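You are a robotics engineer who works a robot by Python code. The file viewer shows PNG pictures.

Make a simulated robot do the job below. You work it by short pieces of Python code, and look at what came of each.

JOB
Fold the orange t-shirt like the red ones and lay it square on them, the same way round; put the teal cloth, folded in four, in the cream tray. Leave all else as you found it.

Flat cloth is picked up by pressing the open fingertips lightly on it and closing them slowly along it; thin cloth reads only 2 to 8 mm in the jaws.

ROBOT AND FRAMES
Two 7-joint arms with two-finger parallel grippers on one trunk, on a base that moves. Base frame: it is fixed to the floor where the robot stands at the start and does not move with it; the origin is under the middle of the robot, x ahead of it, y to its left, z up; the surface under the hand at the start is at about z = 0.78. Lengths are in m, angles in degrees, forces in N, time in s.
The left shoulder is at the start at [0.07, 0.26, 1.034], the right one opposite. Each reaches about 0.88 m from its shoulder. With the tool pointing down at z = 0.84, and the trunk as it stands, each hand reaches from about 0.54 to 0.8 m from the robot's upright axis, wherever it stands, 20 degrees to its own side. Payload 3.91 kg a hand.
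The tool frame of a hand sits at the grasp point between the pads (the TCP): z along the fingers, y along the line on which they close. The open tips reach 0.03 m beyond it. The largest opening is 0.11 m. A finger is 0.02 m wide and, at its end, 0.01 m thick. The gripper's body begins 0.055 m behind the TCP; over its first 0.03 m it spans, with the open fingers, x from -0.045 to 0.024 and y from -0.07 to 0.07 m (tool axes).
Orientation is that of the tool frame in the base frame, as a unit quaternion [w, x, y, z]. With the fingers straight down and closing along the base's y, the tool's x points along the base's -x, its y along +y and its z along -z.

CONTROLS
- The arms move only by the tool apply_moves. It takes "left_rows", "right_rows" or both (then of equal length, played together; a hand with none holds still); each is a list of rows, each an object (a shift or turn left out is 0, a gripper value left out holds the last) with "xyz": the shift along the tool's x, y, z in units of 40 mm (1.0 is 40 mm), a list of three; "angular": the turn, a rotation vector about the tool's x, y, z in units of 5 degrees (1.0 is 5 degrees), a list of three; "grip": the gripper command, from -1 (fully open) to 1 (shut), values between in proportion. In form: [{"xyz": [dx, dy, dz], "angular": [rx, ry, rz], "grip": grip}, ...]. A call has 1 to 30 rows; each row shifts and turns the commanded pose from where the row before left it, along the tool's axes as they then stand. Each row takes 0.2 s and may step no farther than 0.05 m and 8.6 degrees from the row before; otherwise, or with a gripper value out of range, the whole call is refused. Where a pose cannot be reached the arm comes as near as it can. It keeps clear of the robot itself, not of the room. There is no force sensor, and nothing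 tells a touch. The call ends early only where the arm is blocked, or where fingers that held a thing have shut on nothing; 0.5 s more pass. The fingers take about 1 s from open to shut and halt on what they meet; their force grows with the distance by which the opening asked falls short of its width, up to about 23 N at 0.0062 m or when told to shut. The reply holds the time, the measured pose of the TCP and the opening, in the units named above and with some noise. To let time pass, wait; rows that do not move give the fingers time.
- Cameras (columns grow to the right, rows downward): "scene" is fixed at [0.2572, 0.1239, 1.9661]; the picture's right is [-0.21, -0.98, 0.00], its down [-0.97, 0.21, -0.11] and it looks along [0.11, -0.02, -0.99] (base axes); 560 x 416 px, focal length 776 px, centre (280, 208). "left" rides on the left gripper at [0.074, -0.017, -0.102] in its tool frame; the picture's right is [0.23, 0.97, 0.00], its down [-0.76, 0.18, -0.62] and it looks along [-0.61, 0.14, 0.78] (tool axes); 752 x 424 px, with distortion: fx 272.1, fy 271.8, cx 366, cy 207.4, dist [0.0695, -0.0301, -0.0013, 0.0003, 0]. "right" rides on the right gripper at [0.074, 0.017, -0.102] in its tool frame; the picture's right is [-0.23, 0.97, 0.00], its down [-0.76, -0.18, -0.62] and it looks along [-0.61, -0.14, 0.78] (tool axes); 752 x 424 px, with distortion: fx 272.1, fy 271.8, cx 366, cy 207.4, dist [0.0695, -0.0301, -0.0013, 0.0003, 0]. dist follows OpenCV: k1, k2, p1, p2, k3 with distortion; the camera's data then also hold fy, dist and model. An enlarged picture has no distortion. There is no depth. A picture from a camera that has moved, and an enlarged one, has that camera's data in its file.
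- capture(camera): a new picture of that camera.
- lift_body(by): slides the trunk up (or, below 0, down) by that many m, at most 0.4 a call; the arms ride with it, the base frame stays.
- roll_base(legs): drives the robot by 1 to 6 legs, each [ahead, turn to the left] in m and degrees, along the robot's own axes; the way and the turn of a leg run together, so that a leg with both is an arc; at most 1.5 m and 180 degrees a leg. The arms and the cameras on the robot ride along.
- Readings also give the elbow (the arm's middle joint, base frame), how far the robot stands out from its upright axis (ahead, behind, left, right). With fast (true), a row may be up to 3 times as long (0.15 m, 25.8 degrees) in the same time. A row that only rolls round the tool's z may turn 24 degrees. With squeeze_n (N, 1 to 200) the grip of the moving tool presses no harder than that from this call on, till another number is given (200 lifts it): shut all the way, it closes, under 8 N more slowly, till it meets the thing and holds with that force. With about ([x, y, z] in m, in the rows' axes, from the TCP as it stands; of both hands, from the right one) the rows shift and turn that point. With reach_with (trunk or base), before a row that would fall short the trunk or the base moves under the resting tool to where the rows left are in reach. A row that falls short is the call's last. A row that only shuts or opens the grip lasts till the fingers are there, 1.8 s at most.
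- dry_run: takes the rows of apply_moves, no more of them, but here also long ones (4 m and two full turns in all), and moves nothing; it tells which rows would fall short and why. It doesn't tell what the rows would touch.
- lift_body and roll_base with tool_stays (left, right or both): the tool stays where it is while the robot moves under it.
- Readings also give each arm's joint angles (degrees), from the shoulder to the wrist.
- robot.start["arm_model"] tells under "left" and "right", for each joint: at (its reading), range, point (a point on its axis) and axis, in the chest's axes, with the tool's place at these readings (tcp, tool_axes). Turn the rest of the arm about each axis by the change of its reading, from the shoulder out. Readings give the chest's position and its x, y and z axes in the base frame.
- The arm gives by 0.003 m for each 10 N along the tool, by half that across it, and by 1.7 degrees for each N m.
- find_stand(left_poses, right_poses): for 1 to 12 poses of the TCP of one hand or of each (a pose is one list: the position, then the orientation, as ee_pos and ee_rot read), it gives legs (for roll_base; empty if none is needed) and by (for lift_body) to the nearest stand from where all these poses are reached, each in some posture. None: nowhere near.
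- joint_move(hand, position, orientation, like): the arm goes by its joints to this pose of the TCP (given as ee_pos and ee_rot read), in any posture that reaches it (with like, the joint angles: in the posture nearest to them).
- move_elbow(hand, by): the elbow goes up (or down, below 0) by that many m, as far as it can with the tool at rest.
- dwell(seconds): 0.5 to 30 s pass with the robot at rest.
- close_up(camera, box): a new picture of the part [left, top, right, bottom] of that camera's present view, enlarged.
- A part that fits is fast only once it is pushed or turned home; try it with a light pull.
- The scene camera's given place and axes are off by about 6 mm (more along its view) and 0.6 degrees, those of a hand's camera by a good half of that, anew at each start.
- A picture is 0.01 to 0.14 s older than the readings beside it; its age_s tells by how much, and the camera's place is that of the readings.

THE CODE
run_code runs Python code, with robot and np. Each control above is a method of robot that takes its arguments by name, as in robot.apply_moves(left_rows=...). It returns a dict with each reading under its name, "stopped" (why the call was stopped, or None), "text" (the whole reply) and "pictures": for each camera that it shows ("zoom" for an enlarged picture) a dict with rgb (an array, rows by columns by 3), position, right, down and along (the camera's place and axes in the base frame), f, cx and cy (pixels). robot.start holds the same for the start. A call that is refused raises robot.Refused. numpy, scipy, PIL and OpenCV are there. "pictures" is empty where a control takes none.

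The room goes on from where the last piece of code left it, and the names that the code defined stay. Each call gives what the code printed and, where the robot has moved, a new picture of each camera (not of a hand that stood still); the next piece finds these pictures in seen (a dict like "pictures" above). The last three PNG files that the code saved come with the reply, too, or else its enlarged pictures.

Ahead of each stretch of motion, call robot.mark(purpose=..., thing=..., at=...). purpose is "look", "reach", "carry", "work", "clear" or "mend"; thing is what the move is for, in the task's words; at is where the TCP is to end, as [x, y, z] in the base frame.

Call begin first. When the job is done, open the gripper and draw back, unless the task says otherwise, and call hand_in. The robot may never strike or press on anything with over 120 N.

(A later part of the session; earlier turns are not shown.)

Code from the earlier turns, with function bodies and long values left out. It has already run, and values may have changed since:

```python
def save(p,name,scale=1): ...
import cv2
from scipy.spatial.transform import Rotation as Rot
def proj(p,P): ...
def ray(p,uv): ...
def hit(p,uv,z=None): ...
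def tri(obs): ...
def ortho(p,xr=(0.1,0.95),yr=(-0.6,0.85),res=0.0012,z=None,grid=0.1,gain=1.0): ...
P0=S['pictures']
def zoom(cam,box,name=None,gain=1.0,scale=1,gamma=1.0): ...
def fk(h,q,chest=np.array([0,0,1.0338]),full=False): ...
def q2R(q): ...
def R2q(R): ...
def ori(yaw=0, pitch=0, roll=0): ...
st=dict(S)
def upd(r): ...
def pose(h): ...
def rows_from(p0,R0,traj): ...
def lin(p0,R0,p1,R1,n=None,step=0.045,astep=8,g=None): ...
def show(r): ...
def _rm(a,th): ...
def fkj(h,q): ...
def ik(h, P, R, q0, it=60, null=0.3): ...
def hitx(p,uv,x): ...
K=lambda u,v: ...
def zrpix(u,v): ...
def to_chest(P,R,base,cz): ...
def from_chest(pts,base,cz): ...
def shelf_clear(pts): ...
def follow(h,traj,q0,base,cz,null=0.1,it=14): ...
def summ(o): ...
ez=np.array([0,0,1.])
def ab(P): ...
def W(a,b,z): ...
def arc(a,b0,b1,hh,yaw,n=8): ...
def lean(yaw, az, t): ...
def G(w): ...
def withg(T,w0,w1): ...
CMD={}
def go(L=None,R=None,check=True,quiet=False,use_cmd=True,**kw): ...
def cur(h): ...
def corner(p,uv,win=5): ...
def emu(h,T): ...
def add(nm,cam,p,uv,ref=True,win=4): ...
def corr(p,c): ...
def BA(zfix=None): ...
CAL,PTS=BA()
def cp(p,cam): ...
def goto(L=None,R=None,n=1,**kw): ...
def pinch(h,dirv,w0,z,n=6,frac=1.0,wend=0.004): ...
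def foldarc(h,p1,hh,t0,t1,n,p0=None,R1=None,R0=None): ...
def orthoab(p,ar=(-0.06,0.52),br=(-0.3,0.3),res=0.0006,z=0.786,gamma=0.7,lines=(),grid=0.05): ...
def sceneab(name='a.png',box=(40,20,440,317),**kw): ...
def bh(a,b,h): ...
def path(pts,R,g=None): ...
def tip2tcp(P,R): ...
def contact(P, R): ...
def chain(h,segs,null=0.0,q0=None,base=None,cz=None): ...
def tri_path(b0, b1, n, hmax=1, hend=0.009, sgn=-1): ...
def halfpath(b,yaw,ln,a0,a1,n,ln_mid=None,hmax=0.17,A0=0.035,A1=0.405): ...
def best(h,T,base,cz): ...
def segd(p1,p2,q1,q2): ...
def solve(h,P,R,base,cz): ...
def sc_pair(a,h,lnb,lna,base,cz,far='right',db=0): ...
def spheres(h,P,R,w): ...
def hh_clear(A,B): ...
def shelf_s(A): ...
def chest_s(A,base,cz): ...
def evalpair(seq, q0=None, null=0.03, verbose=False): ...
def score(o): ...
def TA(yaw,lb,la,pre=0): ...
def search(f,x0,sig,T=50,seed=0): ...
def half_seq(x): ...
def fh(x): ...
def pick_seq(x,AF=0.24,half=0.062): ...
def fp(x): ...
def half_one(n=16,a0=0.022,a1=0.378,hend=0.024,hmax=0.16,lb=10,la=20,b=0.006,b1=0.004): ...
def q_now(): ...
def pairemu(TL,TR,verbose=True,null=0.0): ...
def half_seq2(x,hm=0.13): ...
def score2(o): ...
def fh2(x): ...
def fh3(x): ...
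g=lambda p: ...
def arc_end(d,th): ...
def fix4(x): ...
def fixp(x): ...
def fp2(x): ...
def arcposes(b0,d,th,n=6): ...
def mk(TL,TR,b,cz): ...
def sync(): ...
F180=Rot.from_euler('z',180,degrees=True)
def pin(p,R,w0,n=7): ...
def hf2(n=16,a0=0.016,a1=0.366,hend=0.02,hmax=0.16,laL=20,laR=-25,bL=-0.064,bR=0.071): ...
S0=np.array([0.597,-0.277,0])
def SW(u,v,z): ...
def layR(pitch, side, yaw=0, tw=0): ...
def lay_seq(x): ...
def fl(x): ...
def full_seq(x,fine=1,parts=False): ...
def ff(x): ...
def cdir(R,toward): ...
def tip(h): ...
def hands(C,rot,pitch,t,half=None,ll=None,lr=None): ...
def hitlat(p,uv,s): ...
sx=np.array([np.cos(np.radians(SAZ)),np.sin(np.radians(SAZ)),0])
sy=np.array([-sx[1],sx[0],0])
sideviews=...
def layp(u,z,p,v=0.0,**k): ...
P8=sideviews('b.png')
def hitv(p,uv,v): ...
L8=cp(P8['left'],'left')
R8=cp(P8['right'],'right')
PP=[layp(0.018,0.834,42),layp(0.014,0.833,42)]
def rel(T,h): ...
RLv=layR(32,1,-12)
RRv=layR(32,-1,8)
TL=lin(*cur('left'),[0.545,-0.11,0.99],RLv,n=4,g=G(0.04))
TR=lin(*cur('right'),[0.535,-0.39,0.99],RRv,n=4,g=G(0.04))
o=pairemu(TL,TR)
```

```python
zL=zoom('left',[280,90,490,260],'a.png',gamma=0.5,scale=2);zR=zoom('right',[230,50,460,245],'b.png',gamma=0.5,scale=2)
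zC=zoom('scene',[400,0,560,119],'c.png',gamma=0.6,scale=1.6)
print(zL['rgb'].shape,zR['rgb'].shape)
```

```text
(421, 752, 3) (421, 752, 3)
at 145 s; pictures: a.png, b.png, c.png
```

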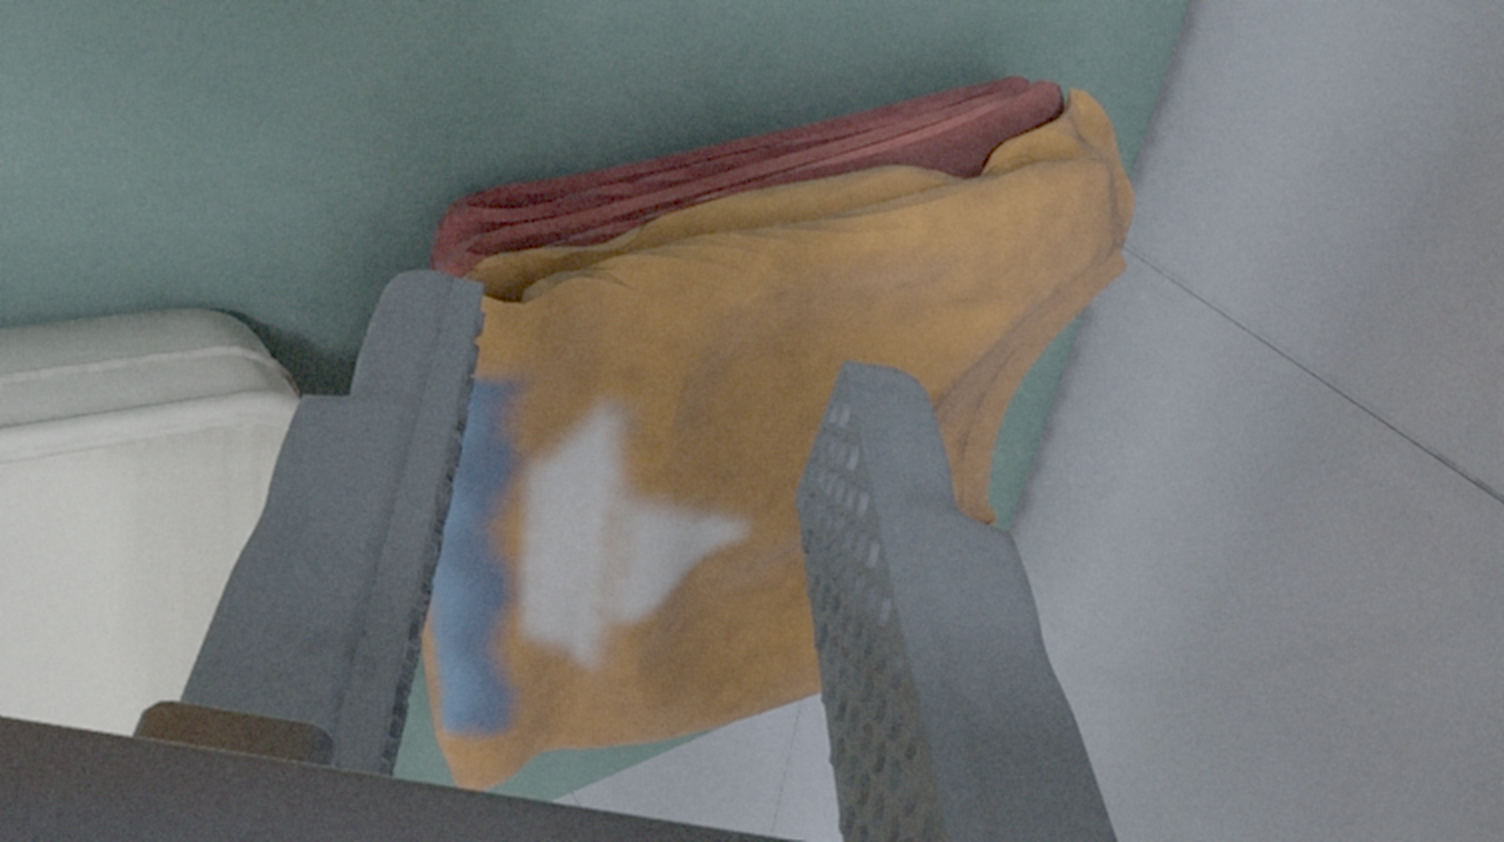

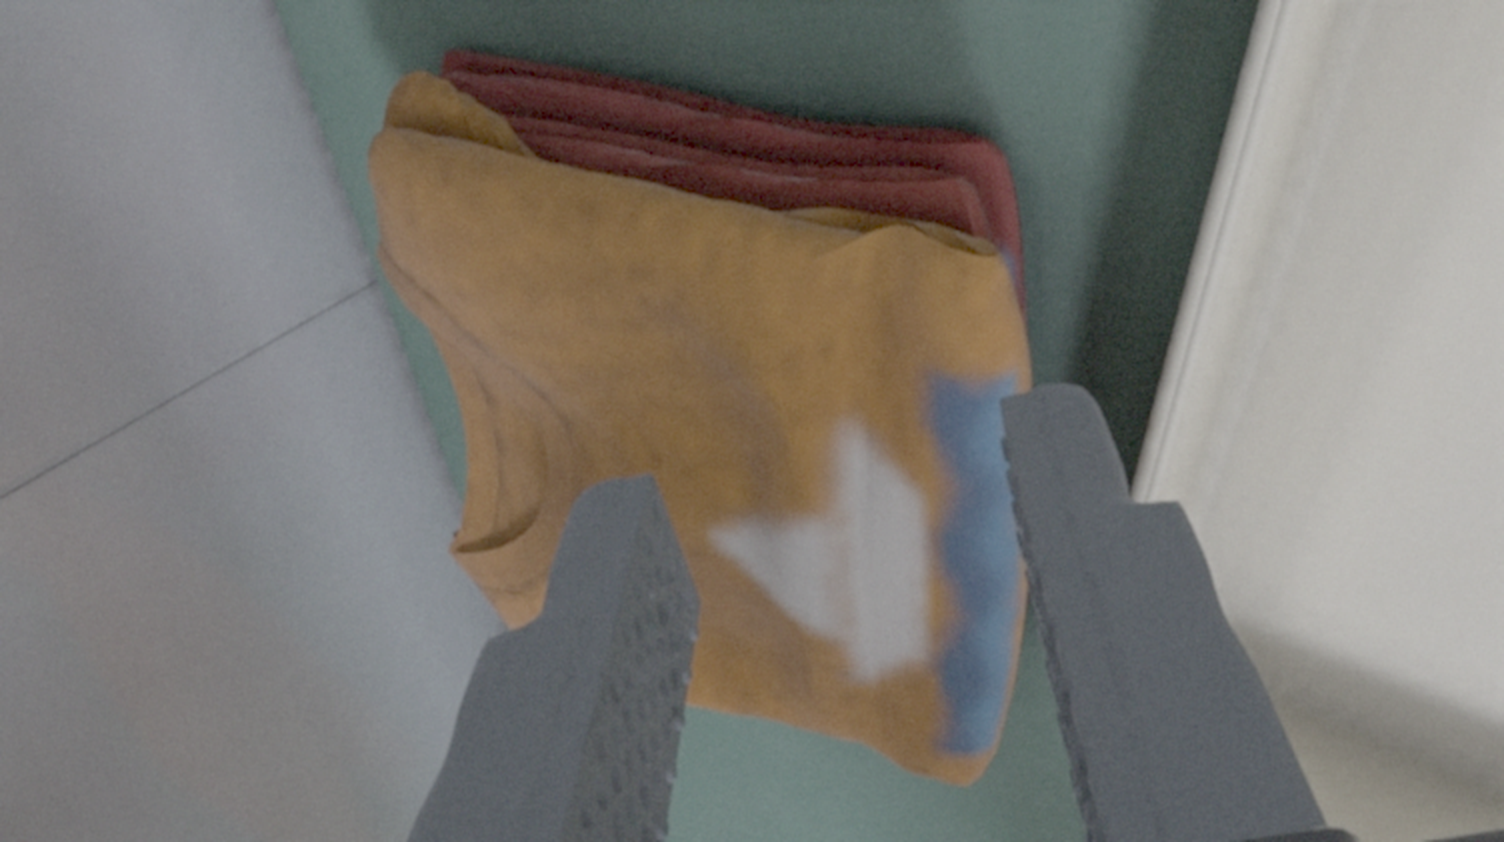

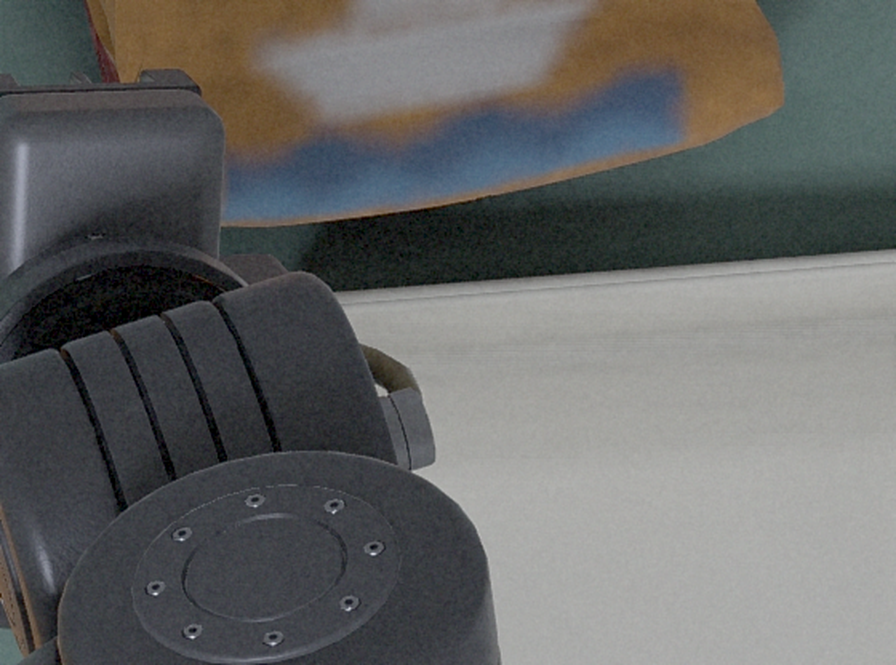

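```python
A_=cp(zL,'left');B_=cp(zR,'right');C_=cp(zC,'scene')
def uvz(X):return np.array([(X-S0)@sx,(X-S0)@sy,X[2]]).round(3)
for nm,a,b,c in [('mast',(752,526),(705,535),None),('hull L',(608,398),(866,686),(252,56)),('hull R',(592,670),(848,418),(600,5)),('blue R',(448,735),(1015,377),(685,135)),('collar L',(1127,265),(452,549),None),('collar R',(995,523),(379,250),None),('near R corner',(478,790),(997,252),(783,103)),('near L corner',(484,297),(965,785),None)]:
    ob=[(A_,K(*a)),(B_,K(*b))]+([(C_,(c[0]/1.6,c[1]/1.6))] if c else [])
    X,e=tri(ob);print(nm,uvz(X),np.round(e,4))
for z in (0.82,0.83):print('hem L',uvz(hit(A_,K(1075,90),z)),'hem R',uvz(hit(B_,K(410,72),z)))
for z in (0.84,0.85):print('shoulder L',uvz(hit(A_,K(1108,160),z)),'shoulder R',uvz(hit(B_,K(382,132),z)))
print('red L far',uvz(hit(A_,K(1062,95),0.808)),'red R far',uvz(hit(B_,K(443,72),0.795)),'red near L',uvz(hit(A_,K(450,262),0.81)),'red near R',uvz(hit(B_,K(968,180),0.81)))
```

```text
mast [0.075 0.007 0.856] [0.0011 0.0011]
hull L [0.034 0.058 0.847] [0.0006 0.0025 0.0022]
hull R [ 0.028 -0.038  0.848] [0.0031 0.0027 0.0007]
blue R [-0.013 -0.053  0.839] [0.0015 0.0038 0.0024]
collar L [0.204 0.052 0.853] [0.0009 0.0009]
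collar R [ 0.196 -0.057  0.841] [0.0009 0.0009]
near R corner [-0.009 -0.082  0.84 ] [0.0046 0.0047 0.0002]
near L corner [0.003 0.094 0.843] [0.0016 0.0016]
hem L [0.202 0.091 0.82 ] hem R [ 0.179 -0.102  0.82 ]
hem L [0.19  0.098 0.83 ] hem R [ 0.167 -0.106  0.83 ]
shoulder L [0.2  0.08 0.84] shoulder R [ 0.174 -0.093  0.84 ]
shoulder L [0.187 0.087 0.85 ] shoulder R [ 0.161 -0.097  0.85 ]
red L far [0.211 0.083 0.808] red R far [ 0.196 -0.094  0.795] red near L [0.011 0.082 0.81 ] red near R [ 0.008 -0.084  0.81 ]
at 145 s; pictures: none, as the robot has not moved
```

```python
T1=PTS['T1'].copy();T2=hit(cp(P0['left'],'left'),(599,129),0.783);T3=hit(cp(seen['scene'],'scene'),(59,343),0.783);T4=T3+(T2-T1)
print(T1,T2,T3,T4,np.linalg.norm(T2-T1),np.linalg.norm(T3-T1))
ex=np.array([1.,0,0]);ey=np.array([0,1.,0])
def az(v):return np.degrees(np.arctan2(v[1],v[0]))
def foldposes(P0_,P1_,caz,ln,nat,side_lean,hmax,ts,flip):
    # caz: azimuth of the tool's forward (closing axis is square to it); nat: roll about the fold line, the cloth's own way
    d=P1_-P0_;D=np.linalg.norm(d);d=d/D;axn=np.cross(ez,d)
    R0=lean(caz,caz,ln)*(F180 if flip else Rot.identity());out=[]
    for t in ts:
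        h=min(D*t*1.05,hmax,D*(1-t)+0.008);R=Rot.from_rotvec(axn*np.radians(nat*t)+d*np.radians(side_lean*t))*R0
        out.append((tip2tcp(P0_+d*D*t+ez*h,R),R,None))
    return out
print(foldposes(T1,T3,0,0,40,0,0.1,[1],False)[0][1].apply([0,0,1]))
def teal_seq(x,mode):
    bx,by,hd,cz=x[:4];bx=min(bx,-0.04);cz=max(cz,0.93);b=(bx,by,hd);ts=[0,0.25,0.5,0.75,1];m=0.016
    f1,f2=mode
    c={'FR':T1+[-m,m,0],'FL':T2+[-m,-m,0],'NR':T3+[m,m,0],'NL':T4+[m,-m,0]}
    diag={'FR':-45,'FL':45,'NR':45,'NL':-45}
    if f1=='toward':pairs=[('FL','NL'),('FR','NR')];xs=(T3[0]+m,T3[0]+0.125-m)
    elif f1=='away':pairs=[('NL','FL'),('NR','FR')];xs=(T1[0]-0.125+m,T1[0]-m)
    A=[foldposes(c[s],c[e],diag[s]+x[4+4*i],x[5+4*i],x[6+4*i],x[7+4*i],0.10,ts,i==1) for i,(s,e) in enumerate(pairs)]
    ys=(T2[1]-m,T1[1]+m) if f2=='right' else (T1[1]+m,T2[1]-m)
    dg=(-45,45) if f2=='right' else (45,-45)
    B=[foldposes(np.array([xs[i],ys[0],0.785]),np.array([xs[i],ys[1],0.785]),dg[i]+x[12+4*i],x[13+4*i],x[14+4*i],x[15+4*i],0.10,ts,i==1) for i in(0,1)]
    return [(l,r,b,cz) for l,r in zip(*A)],[(l,r,b,cz) for l,r in zip(*B)]
def ft(x,mode):
    s1,s2=teal_seq(x,mode);o=np.vstack([evalpair(s1)[0],evalpair(s2)[0]])
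    pen=np.maximum(np.abs(x[4::4])-15,0).sum()*0.002+np.maximum(np.abs(x[5::4])-35,0).sum()*0.002+np.maximum(np.abs(x[7::4])-25,0).sum()*0.002-0.00008*np.minimum(x[6::4],50).sum()
    return score2(o)-pen
RES={}
for mode in (('toward','right'),('away','right')):
    x0=[-0.05,0.22,38,0.95]+[0,20,10,0]*2+[0,25,0,0,0,0,0,0]
    xx,fx,n=search(lambda x:ft(x,mode),x0,[0.02,0.04,5,0.03]+[6,8,10,8]*4,T=55);RES[mode]=xx
    print(mode,xx.round(2).tolist(),fx,n)
    for s in teal_seq(xx,mode):evalpair(s,verbose=True)
```

```text
[0.51783219 0.44723161 0.78245966] [0.52015054 0.69019648 0.783     ] [0.26362574 0.45135813 0.783     ] [0.26594409 0.69432299 0.78354034] 0.2429765274425286 0.2542405168770543
[ 0.64270173 -0.01043294 -0.76604546]
('toward', 'right') [-0.11, 0.27, 37.39, 0.97, -13.26, 23.07, -5.71, 24.53, 1.57, -5.27, 38.81, -8.7, 2.61, 34.27, 26.56, 4.05, 10.74, 26.48, -3.15, -20.53] 0.002013873613131026 947
L e0.000 m  0 sh0.186 ch0.190 | R e0.000 m 14 sh0.078 ch0.259 | hh 0.065 [ 107  -23 -135   33  -56   32  153] [ 115   22 -120   81  -70   29   49]
L e0.000 m 14 sh0.175 ch0.200 | R e0.000 m 11 sh0.082 ch0.244 | hh 0.072 [ 114   -9 -115   52  -67   23  151] [ 123   23 -113  100  -73   21   66]
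L e0.000 m 12 sh0.199 ch0.204 | R e0.000 m  9 sh0.115 ch0.214 | hh 0.085 [ 118    2 -107   66  -72   24  154] [ 131   19 -109  114  -75   16   83]
L e0.000 m 11 sh0.259 ch0.237 | R e0.000 m  9 sh0.152 ch0.170 | hh 0.101 [ 114   13 -100   83  -72   20  161] [ 131    8 -108  129  -75    5  106]
L e0.000 m  6 sh0.329 ch0.271 | R e0.000 m  7 sh0.239 ch0.099 | hh 0.117 [107  23 -98  97 -69  16 166] [ 130  -13 -112  137  -77   -4  133]
L e0.000 m 33 sh0.383 ch0.297 | R e0.000 m 21 sh0.153 ch0.210 | hh 0.014 [103  35 -99 105 -51  14  87] [ 115   -2 -115   86  -57    1  -19]
L e0.000 m 28 sh0.349 ch0.259 | R e0.000 m 24 sh0.122 ch0.212 | hh 0.016 [111  28 -96 112 -56   9  99] [ 120    8 -110   94  -60    8  -18]
L e0.000 m 23 sh0.325 ch0.220 | R e0.000 m 21 sh0.105 ch0.222 | hh 0.022 [119  20 -93 116 -61   8 110] [ 125   16 -106  101  -63   16  -17]
L e0.000 m 21 sh0.343 ch0.182 | R e0.000 m 23 sh0.075 ch0.250 | hh 0.022 [119   9 -95 120 -63  -2 121] [ 121   25 -106  110  -61   14  -16]
L e0.000 m 17 sh0.373 ch0.135 | R e0.000 m 25 sh0.066 ch0.260 | hh 0.025 [ 118   -6 -100  121  -66  -11  132] [ 116   34 -108  118  -59   11  -17]
('away', 'right') [-0.1, 0.28, 37.56, 0.89, -9.54, 33.63, -11.17, 8.64, 11.74, 6.0, 48.0, 19.08, 15.1, 35.12, 0.9, 13.19, 14.75, 16.53, 54.85, -20.03] 0.03988085799639569 953
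L e0.000 m 31 sh0.363 ch0.288 | R e0.000 m 19 sh0.119 ch0.187 | hh 0.151 [ 109   32 -101   98  -53   28   76] [ 128   14 -107  125  -63   20    2]
L e0.000 m 29 sh0.293 ch0.262 | R e0.000 m 22 sh0.089 ch0.230 | hh 0.163 [ 113   24 -100   86  -55   33   73] [ 129   27 -107  113  -62   33  -15]
L e0.000 m 28 sh0.227 ch0.234 | R e0.000 m 22 sh0.080 ch0.262 | hh 0.179 [ 117   15 -103   70  -56   38   68] [ 128   32 -110   98  -62   48  -31]
L e0.000 m 30 sh0.213 ch0.229 | R e0.000 m 25 sh0.083 ch0.283 | hh 0.194 [ 112    7 -106   59  -52   36   64] [ 120   35 -115   84  -59   57  -44]
L e0.000 m 21 sh0.218 ch0.227 | R e0.000 m 23 sh0.116 ch0.290 | hh 0.207 [ 106   -2 -111   44  -46   37   59] [ 110   31 -124   63  -54   75  -57]
L e0.000 m 31 sh0.291 ch0.262 | R e0.000 m 17 sh0.156 ch0.206 | hh 0.020 [105  18 -98  81 -53  15  95] [ 115   -5 -130   50  -56   36  -48]
L e0.000 m 29 sh0.272 ch0.251 | R e0.000 m 30 sh0.101 ch0.238 | hh 0.043 [109  16 -93  88 -55  11 103] [ 119   17 -113   76  -54   22  -43]
L e0.000 m 28 sh0.254 ch0.236 | R e0.000 m 36 sh0.084 ch0.283 | hh 0.068 [113  13 -89  92 -56   7 110] [ 119   35 -105   92  -48   17  -40]
L e0.000 m 31 sh0.287 ch0.237 | R e0.000 m 38 sh0.137 ch0.325 | hh 0.084 [109   9 -90  99 -53  -5 116] [ 108   53 -100  106  -34   10  -43]
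L e0.000 m 27 sh0.334 ch0.235 | R e0.000 m 33 sh0.211 ch0.337 | hh 0.098 [103   4 -92 104 -50 -18 119] [ 91  66 -99 111 -14  12 -53]
at 145 s; pictures: none, as the robot has not moved
```

```python
mode=('away','right')
def ft2(x):
    x=x.copy();x[3]=0.93
    s1,s2=teal_seq(x,mode);o=np.vstack([evalpair(s1)[0],evalpair(s2)[0]])
    pen=np.maximum(np.abs(x[4::4])-10,0).sum()*0.002+np.maximum(np.abs(x[5::4])-35,0).sum()*0.002+np.maximum(np.abs(x[7::4])-15,0).sum()*0.002-0.0003*np.minimum(x[6::4],35).sum()
    return score2(o)-pen
xt,fx,n=search(ft2,RES[mode],[0.02,0.04,5,0.0]+[5,8,10,8]*4,T=110);xt[3]=0.93
print(xt.round(2).tolist(),fx,n)
for s in teal_seq(xt,mode):evalpair(s,verbose=True)
```

```text
[-0.07, 0.34, 31.51, 0.93, 3.29, 34.76, 22.25, -14.16, 9.5, -2.5, 36.23, 14.99, 9.73, 35.05, 19.72, 13.73, -1.26, 10.6, 44.58, -14.8] 0.06385755182573707 1866
L e0.000 m 18 sh0.384 ch0.222 | R e0.000 m 17 sh0.100 ch0.165 | hh 0.123 [110  42 -96 126 -53   8 107] [ 128   11 -104  127  -61   29    5]
L e0.000 m 28 sh0.290 ch0.274 | R e0.000 m 21 sh0.081 ch0.210 | hh 0.138 [114  34 -95 107 -56  24 105] [ 131   22 -106  116  -63   41  -13]
L e0.000 m 24 sh0.205 ch0.251 | R e0.000 m 18 sh0.076 ch0.239 | hh 0.153 [117  23 -98  85 -60  39  99] [ 132   26 -111  101  -66   53  -31]
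L e0.000 m 24 sh0.167 ch0.233 | R e0.000 m 20 sh0.065 ch0.254 | hh 0.168 [ 113   11 -106   62  -60   50   90] [ 125   27 -118   89  -64   59  -46]
L e0.000 m 15 sh0.175 ch0.221 | R e0.000 m 18 sh0.080 ch0.264 | hh 0.183 [ 106   -8 -131   29  -49   78   90] [ 116   24 -129   72  -61   71  -61]
L e0.000 m 31 sh0.286 ch0.279 | R e0.000 m 14 sh0.150 ch0.192 | hh 0.023 [106  27 -96 101 -53   8 104] [ 118   -9 -127   58  -62   36  -31]
L e0.000 m 26 sh0.264 ch0.253 | R e0.000 m 23 sh0.089 ch0.215 | hh 0.038 [113  21 -93 106 -58   4 114] [ 123   11 -113   80  -61   26  -26]
L e0.000 m 23 sh0.240 ch0.219 | R e0.000 m 27 sh0.065 ch0.254 | hh 0.053 [120  13 -91 107 -61   2 122] [ 124   28 -106   94  -57   23  -23]
L e0.000 m 21 sh0.270 ch0.194 | R e0.000 m 35 sh0.092 ch0.296 | hh 0.069 [120   4 -93 111 -63  -9 130] [ 116   45 -102  109  -48   15  -24]
L e0.000 m 14 sh0.314 ch0.151 | R e0.000 m 27 sh0.163 ch0.310 | hh 0.085 [118  -9 -98 112 -65 -20 139] [ 104   60 -101  117  -35   11  -33]
at 145 s; pictures: none, as the robot has not moved
```

```python
BT=(-0.072,0.335,31.5)
def reframe(P,R,bfrom,bto):
    Pc,Rc=to_chest(P,R,bfrom,0);Rb=Rot.from_euler('z',bto[2],degrees=True);return Rb.apply(Pc)+np.array([bto[0],bto[1],0]),Rb*Rc
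RL1=lean(-43,-43,33);RR1=lean(50,50,0)*F180
m=0.016
hl=(tip2tcp(T4+[m+0.01,-m-0.01,0.085],RL1),RL1);hr=(tip2tcp(T3+[m+0.025,m-0.01,0.085],RR1),RR1)
sync();bnow=tuple(st['robot x, y, heading']);print(bnow)
gl=reframe(*hl,BT,bnow);gr=reframe(*hr,BT,bnow);print(gl[0],gr[0])
n=max(len(lin(*cur('left'),*gl)),len(lin(*cur('right'),*gr)))
TL=lin(*cur('left'),*gl,n=n,g=G(0.038));TR=lin(*cur('right'),*gr,n=n,g=G(0.038))
o=pairemu(TL,TR)
print(robot.dry_run(left_rows=rows_from(*cur('left'),TL),right_rows=rows_from(*cur('right'),TR))['text'])
_,qe=evalpair(mk(TL,TR,bnow,0.93),q0=q_now(),null=0)
for h in('left','right'):
    w=fkj(h,qe[h])[3];print(h,'r elbow',np.hypot(*w[3][:2]),w[3][2]+0.93,'r wrist',np.hypot(*w[5][:2]),w[5][2]+0.93)
```

```text
(-0.0722, -0.0208, -8.400730366982797)
[0.41879608 0.01766961 0.89370046] [ 0.29521883 -0.16852223  0.898     ]
L e0.000 m 11 sh0.058 ch0.168 | R e0.000 m 13 sh0.069 ch0.259 | hh 0.188 [ 134   -1 -108   74  -73   19   77] [ 133   33 -110   85  -71   21   29]
L e0.000 m 11 sh0.067 ch0.176 | R e0.000 m 13 sh0.086 ch0.259 | hh 0.185 [ 133    3 -105   79  -73   19   80] [ 134   34 -109   89  -71   22   26]
L e0.000 m 12 sh0.077 ch0.186 | R e0.000 m 13 sh0.104 ch0.259 | hh 0.175 [ 132    7 -103   84  -72   19   84] [ 134   34 -109   93  -71   24   23]
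L e0.000 m 12 sh0.088 ch0.196 | R e0.000 m 12 sh0.122 ch0.257 | hh 0.166 [ 130   10 -101   88  -72   19   87] [ 135   33 -108   97  -72   26   19]
L e0.000 m 13 sh0.096 ch0.207 | R e0.000 m 12 sh0.142 ch0.254 | hh 0.157 [129  14 -99  93 -71  19  90] [ 135   32 -108  101  -72   28   16]
L e0.000 m 14 sh0.102 ch0.218 | R e0.000 m 12 sh0.155 ch0.246 | hh 0.150 [128  17 -97  97 -70  19  93] [ 136   31 -107  105  -72   30   13]
L e0.000 m 15 sh0.109 ch0.230 | R e0.000 m 13 sh0.164 ch0.234 | hh 0.145 [126  21 -96 101 -69  19  96] [ 136   30 -106  108  -71   32   11]
L e0.000 m 16 sh0.116 ch0.240 | R e0.000 m 13 sh0.175 ch0.222 | hh 0.141 [125  24 -94 104 -68  19  99] [ 136   28 -105  111  -71   34    8]
L e0.000 m 18 sh0.124 ch0.241 | R e0.000 m 14 sh0.188 ch0.210 | hh 0.139 [123  28 -93 108 -66  20 102] [ 136   25 -104  114  -70   35    6]
L e0.000 m 20 sh0.133 ch0.244 | R e0.000 m 14 sh0.202 ch0.197 | hh 0.133 [121  31 -92 111 -64  20 104] [ 136   23 -103  116  -70   37    4]
L e0.000 m 21 sh0.143 ch0.244 | R e0.000 m 15 sh0.218 ch0.185 | hh 0.129 [119  35 -90 115 -63  20 106] [ 136   20 -102  119  -69   38    2]
L e0.000 m 23 sh0.153 ch0.235 | R e0.000 m 16 sh0.235 ch0.173 | hh 0.127 [117  38 -89 118 -61  21 108] [ 136   16 -100  121  -68   40    0]
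min: err 0.000 margin 11 shelf 0.058 chest 0.168 hh 0.127
every row is in reach
left r elbow 0.5868134729784052 1.0744213337264417 r wrist 0.49871201294788314 1.0530484496465258
right r elbow 0.4723085151987943 1.1949087629429038 r wrist 0.39594129702965136 1.0879989853000698
at 145 s; pictures: scene
```

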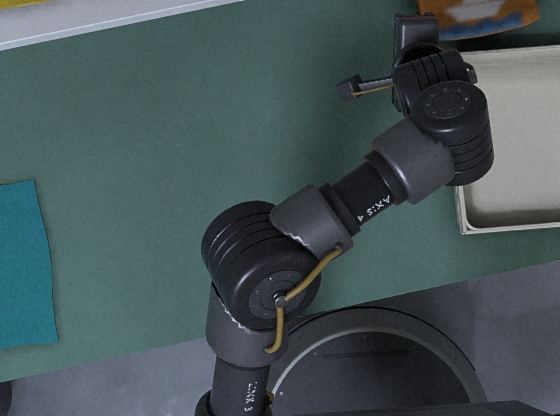

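```python
robot.mark(purpose='reach',thing='teal cloth, near corners',at=hl[0].tolist())
r=go(TL,TR,quiet=True)
r=upd(robot.roll_base(legs=[[0,90-bnow[2]],[0.356,0],[0,31.5-90]]));show(r);CMD.clear();sync();print(st['robot x, y, heading'])
```

```text
left pos [0.4178 0.0177 0.8942] err mm [-1.   0.   0.5] deg 0.3 w 0.037
right pos [ 0.2955 -0.1686  0.8987] err mm [ 0.3 -0.1  0.7] deg 0.3 w 0.0372
None | t 157.8
left [0.3126, 0.6468, 0.8934] [0.261, 0.378, 0.882, -0.111] w 0.037 q [118.7, 38.3, -91.7, 118.0, -58.6, 20.6, 108.8] elb [0.027, 0.903, 1.081]
right [0.325, 0.4231, 0.898] [-0.001, 0.918, 0.396, -0.001] w 0.0372 q [138.4, 16.2, -103.2, 120.8, -64.8, 40.1, -0.3] elb [0.384, 0.178, 1.203]
base [-0.0606, 0.3237, 28.0] chest [-0.0591, 0.3244, 0.9293]
[-0.0591, 0.3244, 28.020584935714567]
at 158 s; pictures: scene, right, left
```

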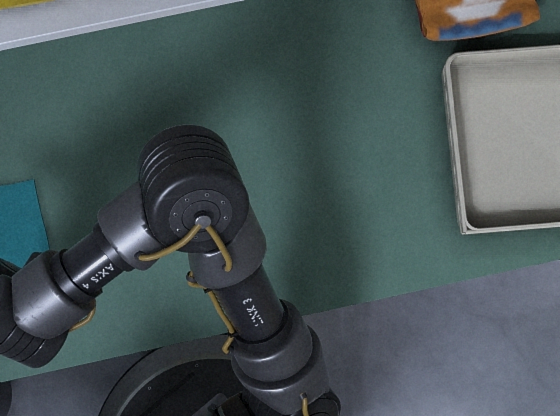

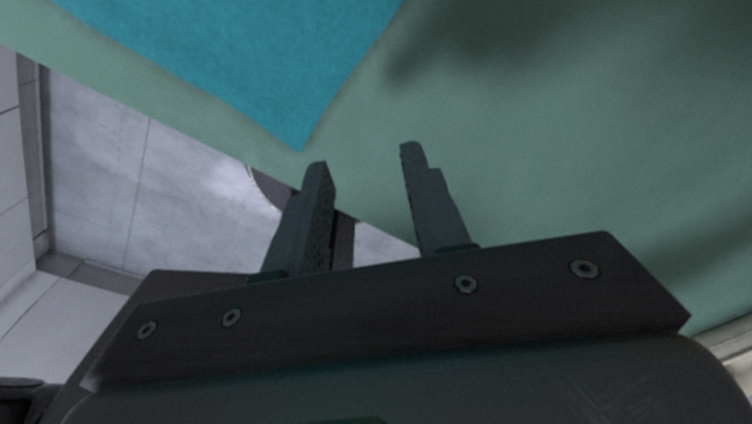

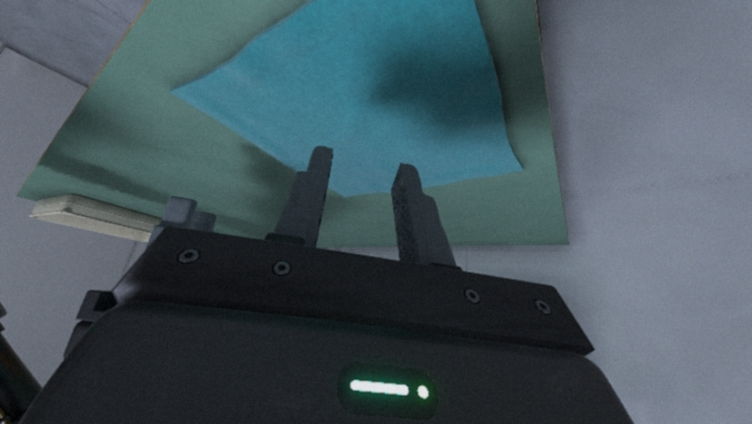

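```python
P11=dict(seen)
print('T3',hit(cp(P11['right'],'right'),(302,151),0.783),hit(cp(P11['left'],'left'),(171,92),0.783),'T2',hit(cp(P11['left'],'left'),(523,169),0.783),'T1',hit(cp(P11['left'],'left'),(347,196),0.783))
xx=xt.copy();xx[:3]=st['robot x, y, heading']
for s in teal_seq(xx,mode):
    o,_=evalpair(s);print('err %.3f margin %.0f shelf %.3f chest %.3f hh %.3f'%(o[:,[0,4]].max(),o[:,[1,5]].min(),o[:,[2,6]].min(),o[:,[3,7]].min(),o[:,8].min()))
RR1=lean(46,46,0)*F180
TL=lin(*cur('left'),contact(T4+[0.012,-0.012,0.03],RL1),RL1,n=3);TR=lin(*cur('right'),contact(T3+[0.016,0.016,0.025],RR1),RR1,n=3)
o=pairemu(TL,TR)
r=go(TL,TR,quiet=True)
zl=zoom('left',[220,0,520,230],None);zr2=zoom('right',[220,40,520,250],None)
save(np.hstack([ortho(cp(zl,'left'),xr=(0.23,0.35),yr=(0.62,0.74),res=0.00025,z=0.783,grid=0.01,gain=1.5),ortho(cp(zr2,'right'),xr=(0.23,0.35),yr=(0.41,0.53),res=0.00025,z=0.783,grid=0.01,gain=1.5)]),'a.png')
```

```text
T3 [0.26839405 0.44800321 0.783     ] [0.26774238 0.44921005 0.783     ] T2 [0.52158368 0.69416988 0.783     ] T1 [0.5201534  0.44800536 0.783     ]
err 0.000 margin 15 shelf 0.071 chest 0.167 hh 0.123
err 0.000 margin 4 shelf 0.071 chest 0.154 hh 0.023
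L e0.000 m 23 sh0.315 ch0.228 | R e0.000 m 21 sh0.119 ch0.167 | hh 0.125 [117  42 -92 121 -58  19 109] [ 136   13 -102  122  -63   37    4]
L e0.000 m 20 sh0.338 ch0.222 | R e0.000 m 22 sh0.119 ch0.166 | hh 0.122 [116  45 -93 124 -58  17 108] [ 134   10 -102  122  -62   34    8]
L e0.000 m 17 sh0.359 ch0.216 | R e0.000 m 22 sh0.121 ch0.164 | hh 0.119 [115  48 -94 127 -58  15 107] [ 131    6 -102  122  -61   31   12]
min: err 0.000 margin 17 shelf 0.119 chest 0.164 hh 0.119
left pos [0.2713 0.6877 0.8441] err mm [-0.2 -0.6  0.5] deg 0.2 w 0.037
right pos [0.2795 0.4666 0.8376] err mm [-0.1 -0.8 -0.4] deg 0.2 w 0.0372
at 159 s; pictures: scene, right, left, a.png
```

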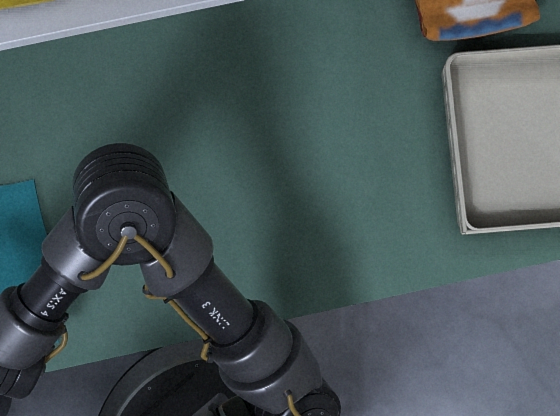

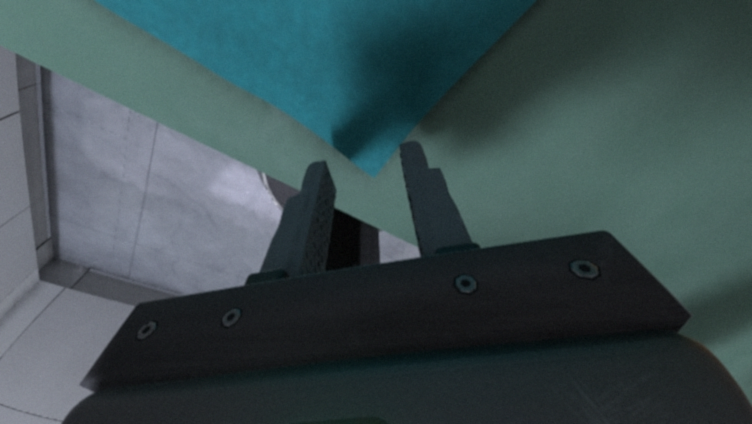

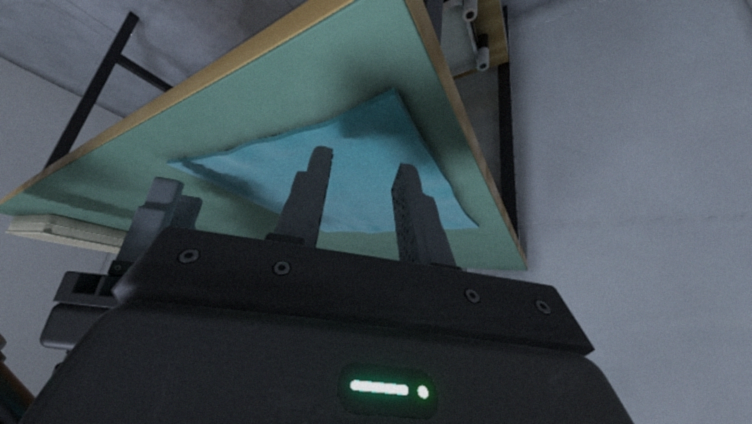

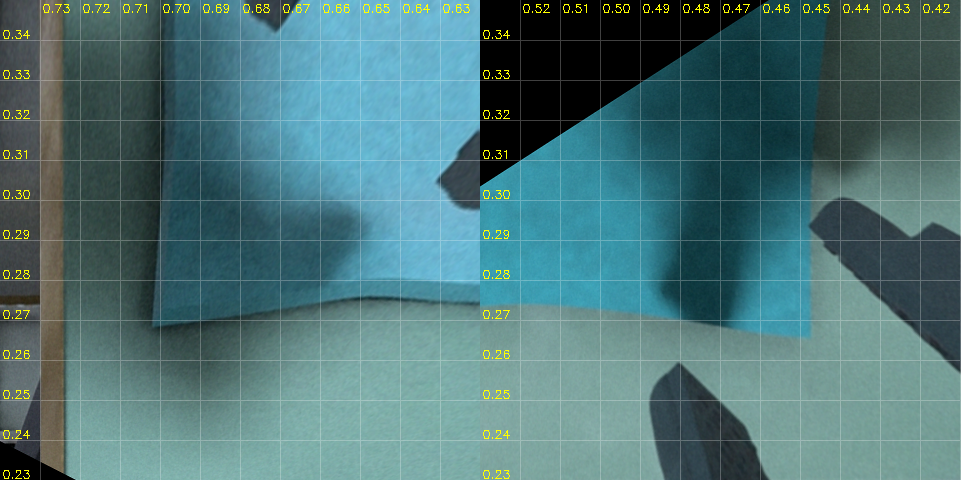

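```python
NL=np.array([0.270,0.700,0.78]);NR=np.array([0.266,0.4475,0.78])
def u_(a):return np.array([np.cos(np.radians(a)),np.sin(np.radians(a)),0])
cL=NL+u_(-43)*0.0215;cR=NR+u_(39)*0.022
RR1=lean(41,41,0)*F180
pl_=contact(cL+ez*(-0.0005),RL1);pr_=contact(cR+ez*(-0.0002),RR1)
TL=pin(pl_,RL1,0.034,n=7);TR=pin(pr_,RR1,0.037,n=7)
robot.mark(purpose='work',thing='teal cloth: pinch its near corners',at=pl_.tolist())
r=go(TL,TR,quiet=True)
zl=zoom('left',[260,80,500,240],'a.png',gamma=0.6);zr2=zoom('right',[250,70,490,250],'b.png',gamma=0.6)
```

```text
left pos [0.2784 0.6906 0.813 ] err mm [-0.9 -0.7  3.4] deg 0.4 w 0.004
right pos [0.2817 0.4627 0.8128] err mm [-1.4  1.4  3. ] deg 0.5 w 0.0055
at 168 s; pictures: scene, right, left, a.png, b.png
```

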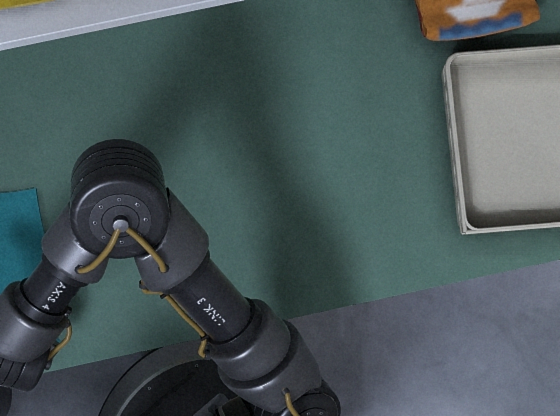

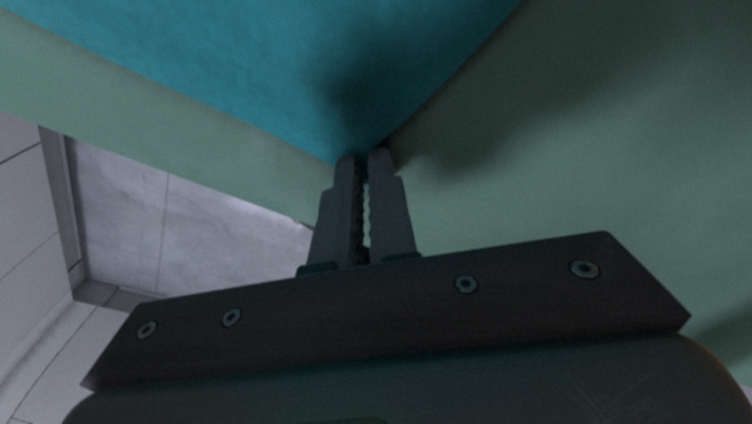

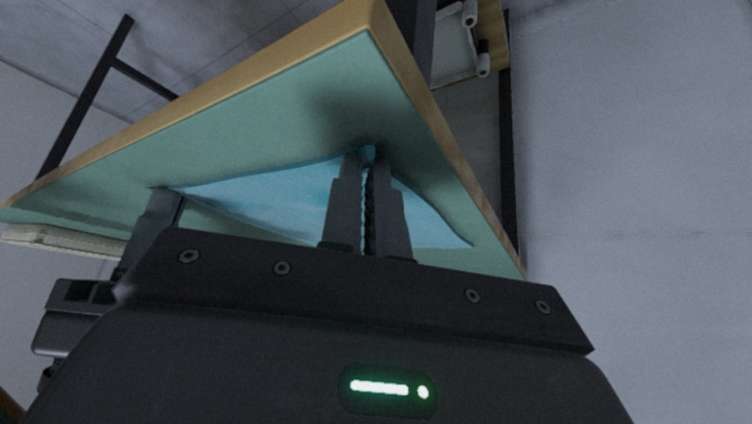

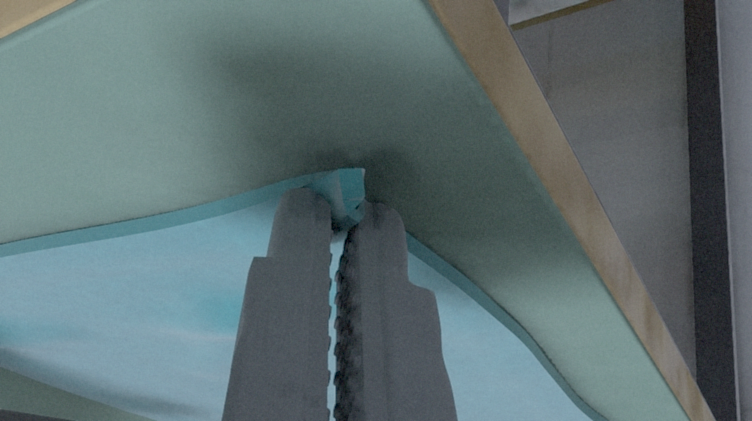

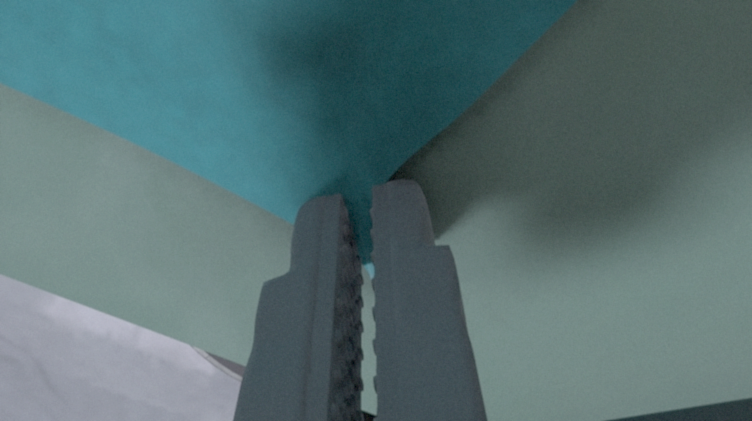

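```python
zt=zoom('scene',[0,150,93,220]);g=cv2.cvtColor(zt['rgb'],cv2.COLOR_RGB2LAB)
FR=hit(cp(seen['scene'],'scene'),corner(seen['scene'],(36,187)),0.783);FL=hit(cp(seen['left'],'left'),(474,247),0.783);print(FR,FL)
def rigid_fold(h,cpt,end,nat,side,hmax,n,hend=0.012,z0=0.783,ts=None):
    p0,R0=cur(h);c0=np.array([cpt[0],cpt[1],z0]);off=R0.inv().apply(p0+ez*0.003-c0)
    d=np.array([end[0],end[1],z0])-c0;D=np.linalg.norm(d);d/=D;axn=np.cross(ez,d);out=[]
    for t in (np.linspace(0,1,n+1)[1:] if ts is None else ts):
        hh=min(D*t*1.1,hmax,D*(1-t)+hend);R=Rot.from_rotvec(axn*np.radians(nat*t)+d*np.radians(side*t))*R0
        out.append((c0+d*D*t+ez*hh+R.apply(off),R,None))
    return out
eL=np.array([FR[0]+0.002-0.036,0.694-0.016]);eR=np.array([FR[0]-0.036,FR[1]+0.015])
TL=rigid_fold('left',cL,eL,24,-12,0.095,12,hend=0.016);TR=rigid_fold('right',cR,eR,36,14,0.095,12,hend=0.016)
o=pairemu(TL,TR)
if o[:,[2,6]].min()>0.025 and o[:,[0,4]].max()<0.002:
    robot.mark(purpose='work',thing='teal cloth: first fold',at=TL[-1][0].tolist())
    r=go(TL,TR)
    zl=zoom('left',[200,20,560,260],'a.png',gamma=0.6);zr2=zoom('right',[180,20,540,260],'b.png',gamma=0.6)
    zs_=zoom('scene',[0,150,150,330],'c.png',gamma=0.6)
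```

```text
[0.50446163 0.44700415 0.783     ] [0.51457552 0.69397836 0.783     ]
L e0.000 m 24 sh0.338 ch0.244 | R e0.000 m 23 sh0.101 ch0.182 | hh 0.129 [111  45 -94 120 -59  16 104] [ 129   10 -104  121  -60   30   12]
L e0.000 m 24 sh0.310 ch0.262 | R e0.000 m 24 sh0.094 ch0.192 | hh 0.132 [113  42 -94 115 -60  20 103] [ 129   14 -104  118  -60   34    7]
L e0.000 m 22 sh0.282 ch0.280 | R e0.000 m 24 sh0.090 ch0.203 | hh 0.136 [114  39 -94 108 -62  25 102] [ 130   16 -105  114  -60   38    2]
L e0.000 m 21 sh0.254 ch0.287 | R e0.000 m 23 sh0.087 ch0.215 | hh 0.139 [116  36 -95 102 -63  30 100] [ 130   18 -106  110  -61   42   -3]
L e0.000 m 19 sh0.227 ch0.276 | R e0.000 m 23 sh0.086 ch0.221 | hh 0.143 [117  32 -96  95 -65  34  98] [ 131   20 -107  106  -61   47   -8]
L e0.000 m 17 sh0.202 ch0.264 | R e0.000 m 23 sh0.083 ch0.225 | hh 0.146 [118  28 -97  88 -67  39  95] [ 131   21 -109  101  -61   51  -12]
L e0.000 m 16 sh0.183 ch0.256 | R e0.000 m 23 sh0.078 ch0.229 | hh 0.150 [118  25 -99  81 -68  42  92] [ 129   21 -111   98  -61   53  -16]
L e0.000 m 16 sh0.172 ch0.251 | R e0.000 m 24 sh0.072 ch0.236 | hh 0.154 [ 116   21 -102   75  -68   45   90] [ 127   22 -112   95  -60   54  -20]
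L e0.000 m 16 sh0.165 ch0.245 | R e0.000 m 25 sh0.069 ch0.243 | hh 0.158 [ 115   18 -105   69  -68   48   87] [ 124   23 -114   92  -59   56  -23]
L e0.000 m 16 sh0.160 ch0.239 | R e0.000 m 26 sh0.070 ch0.248 | hh 0.161 [ 114   13 -109   61  -68   53   84] [ 122   23 -117   88  -58   58  -27]
L e0.000 m 17 sh0.160 ch0.232 | R e0.000 m 28 sh0.074 ch0.253 | hh 0.165 [ 112    8 -116   52  -67   60   80] [ 119   23 -119   83  -56   61  -31]
L e0.000 m 20 sh0.164 ch0.226 | R e0.000 m 25 sh0.080 ch0.256 | hh 0.169 [ 111    1 -125   42  -64   70   79] [ 116   22 -122   78  -55   65  -35]
min: err 0.000 margin 16 shelf 0.069 chest 0.182 hh 0.129
left pos [0.4636 0.6903 0.8394] err mm [-12.9   0.7  12.5] deg 1.7 w 0.0036
right pos [0.4723 0.4556 0.8348] err mm [-13.5   0.3  12.5] deg 2.5 w 0.0
STOPPED stopped in row 12 (right hand): the held thing left the tool; the commanded pose is now the measured one t: 170.6
left_ee_pos: [0.4636, 0.6903, 0.8394]
left_ee_rot: [0.112, 0.3, 0.914, -0.251]
left_gripper_width: 0.0036
left_joint angles: [112.0, 6.7, -116.9, 50.3, -67.2, 61.3, 79.5]
left_elbow: [0.187, 0.769, 1.059]
right_ee_pos: [0.4723, 0.4556, 0.8348]
right_ee_rot: [-0.204, 0.891, 0.333, -0.234]
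right_gripper_width: 0.0
right_joint angles: [117.9, 22.6, -118.4, 82.4, -58.0, 61.5, -32.5]
right_elbow: [0.468, 0.174, 1.085]
left joints allow a turn about the tool's z of: [300.0, -110.0]
right joints allow a turn about the tool's z of: [210.0, -160.0]
trunk travel left (down, up): [-0.44, 0.5]
robot x, y, heading: [-0.0607, 0.3237, 28.1]
stands out: [0.73, 0.28, 0.36, 0.46]
chest position: [-0.0596, 0.3243, 0.93]
chest axes: [[0.8824, 0.4705, 0.0004], [-0.4705, 0.8824, -0.0006], [-0.0007, 0.0003, 1.0]]
stopped in row 12 (right hand): the held thing left the tool; the commanded pose is now the measured one
   left q [112.0, 6.7, -116.9, 50.3, -67.2, 61.3, 79.5] elb [0.187, 0.769, 1.059]
   right q [117.9, 22.6, -118.4, 82.4, -58.0, 61.5, -32.5] elb [0.468, 0.174, 1.085]
   base [-0.0607, 0.3237, 28.1] chest [-0.0596, 0.3243, 0.93] t 170.6
at 171 s; pictures: scene, right, left, a.png, b.png, c.png
```

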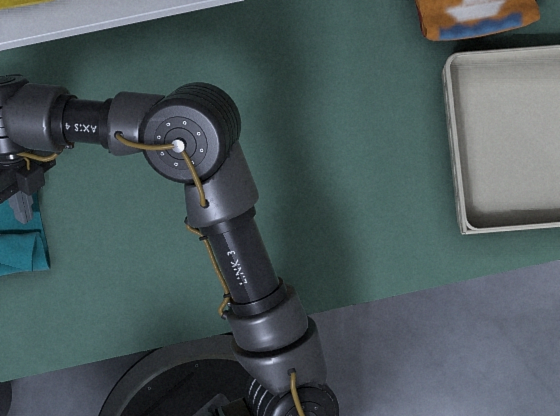

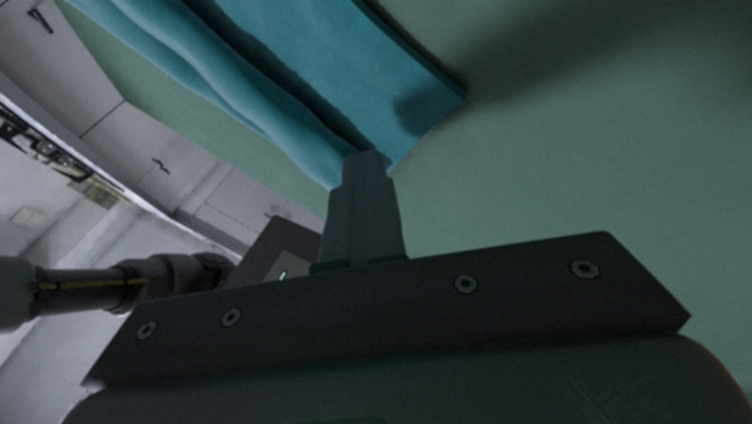

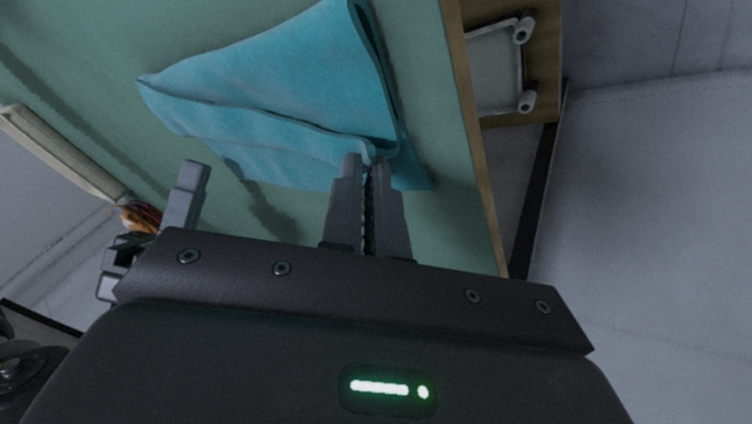

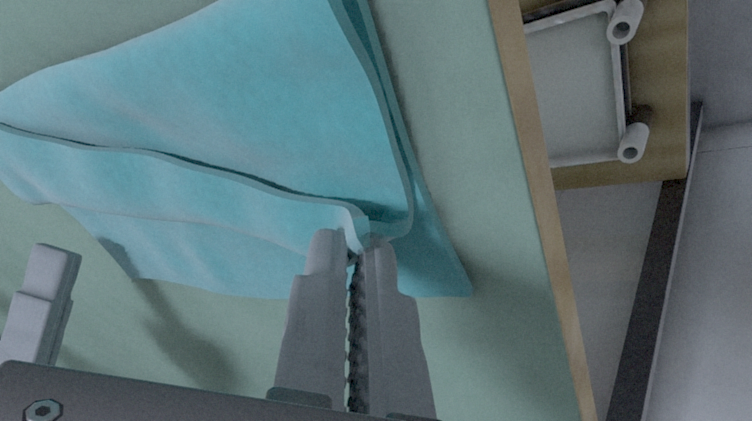

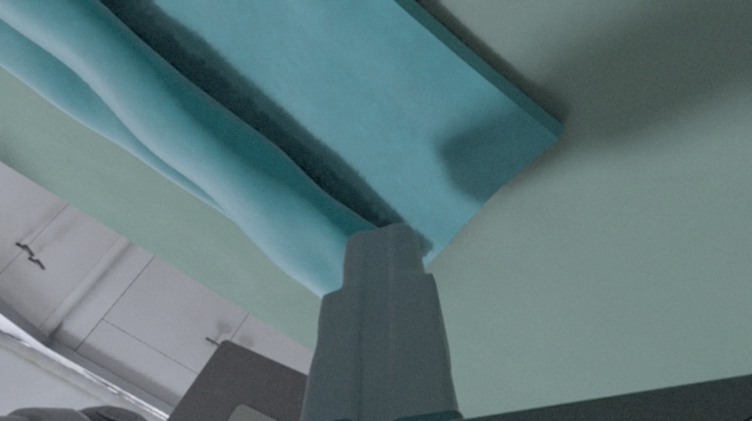

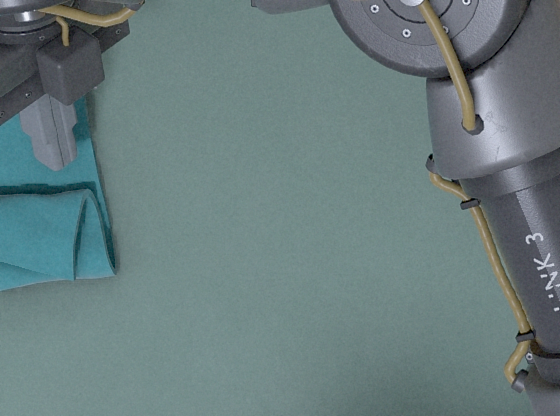

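```python
pl=robot.capture(camera='left')['pictures']['left'];pr=robot.capture(camera='right')['pictures']['right'];ps=robot.capture(camera='scene')['pictures']['scene']
save(np.vstack([pl['rgb'],pr['rgb']]),'a.png',1.5)
o1=ortho(cp(pl,'left'),(0.25,0.62),(0.36,0.78),0.0007,z=0.785,grid=0.05)
o2=ortho(cp(pr,'right'),(0.25,0.62),(0.36,0.78),0.0007,z=0.785,grid=0.05)
save(np.hstack([o1,o2]),'b.png')
z=zoom('scene',[0,140,110,280],'c.png',gamma=0.8)
print(z['rgb'].shape)
```

```text
(416, 560, 3)
at 171 s; pictures: a.png, b.png, c.png
```

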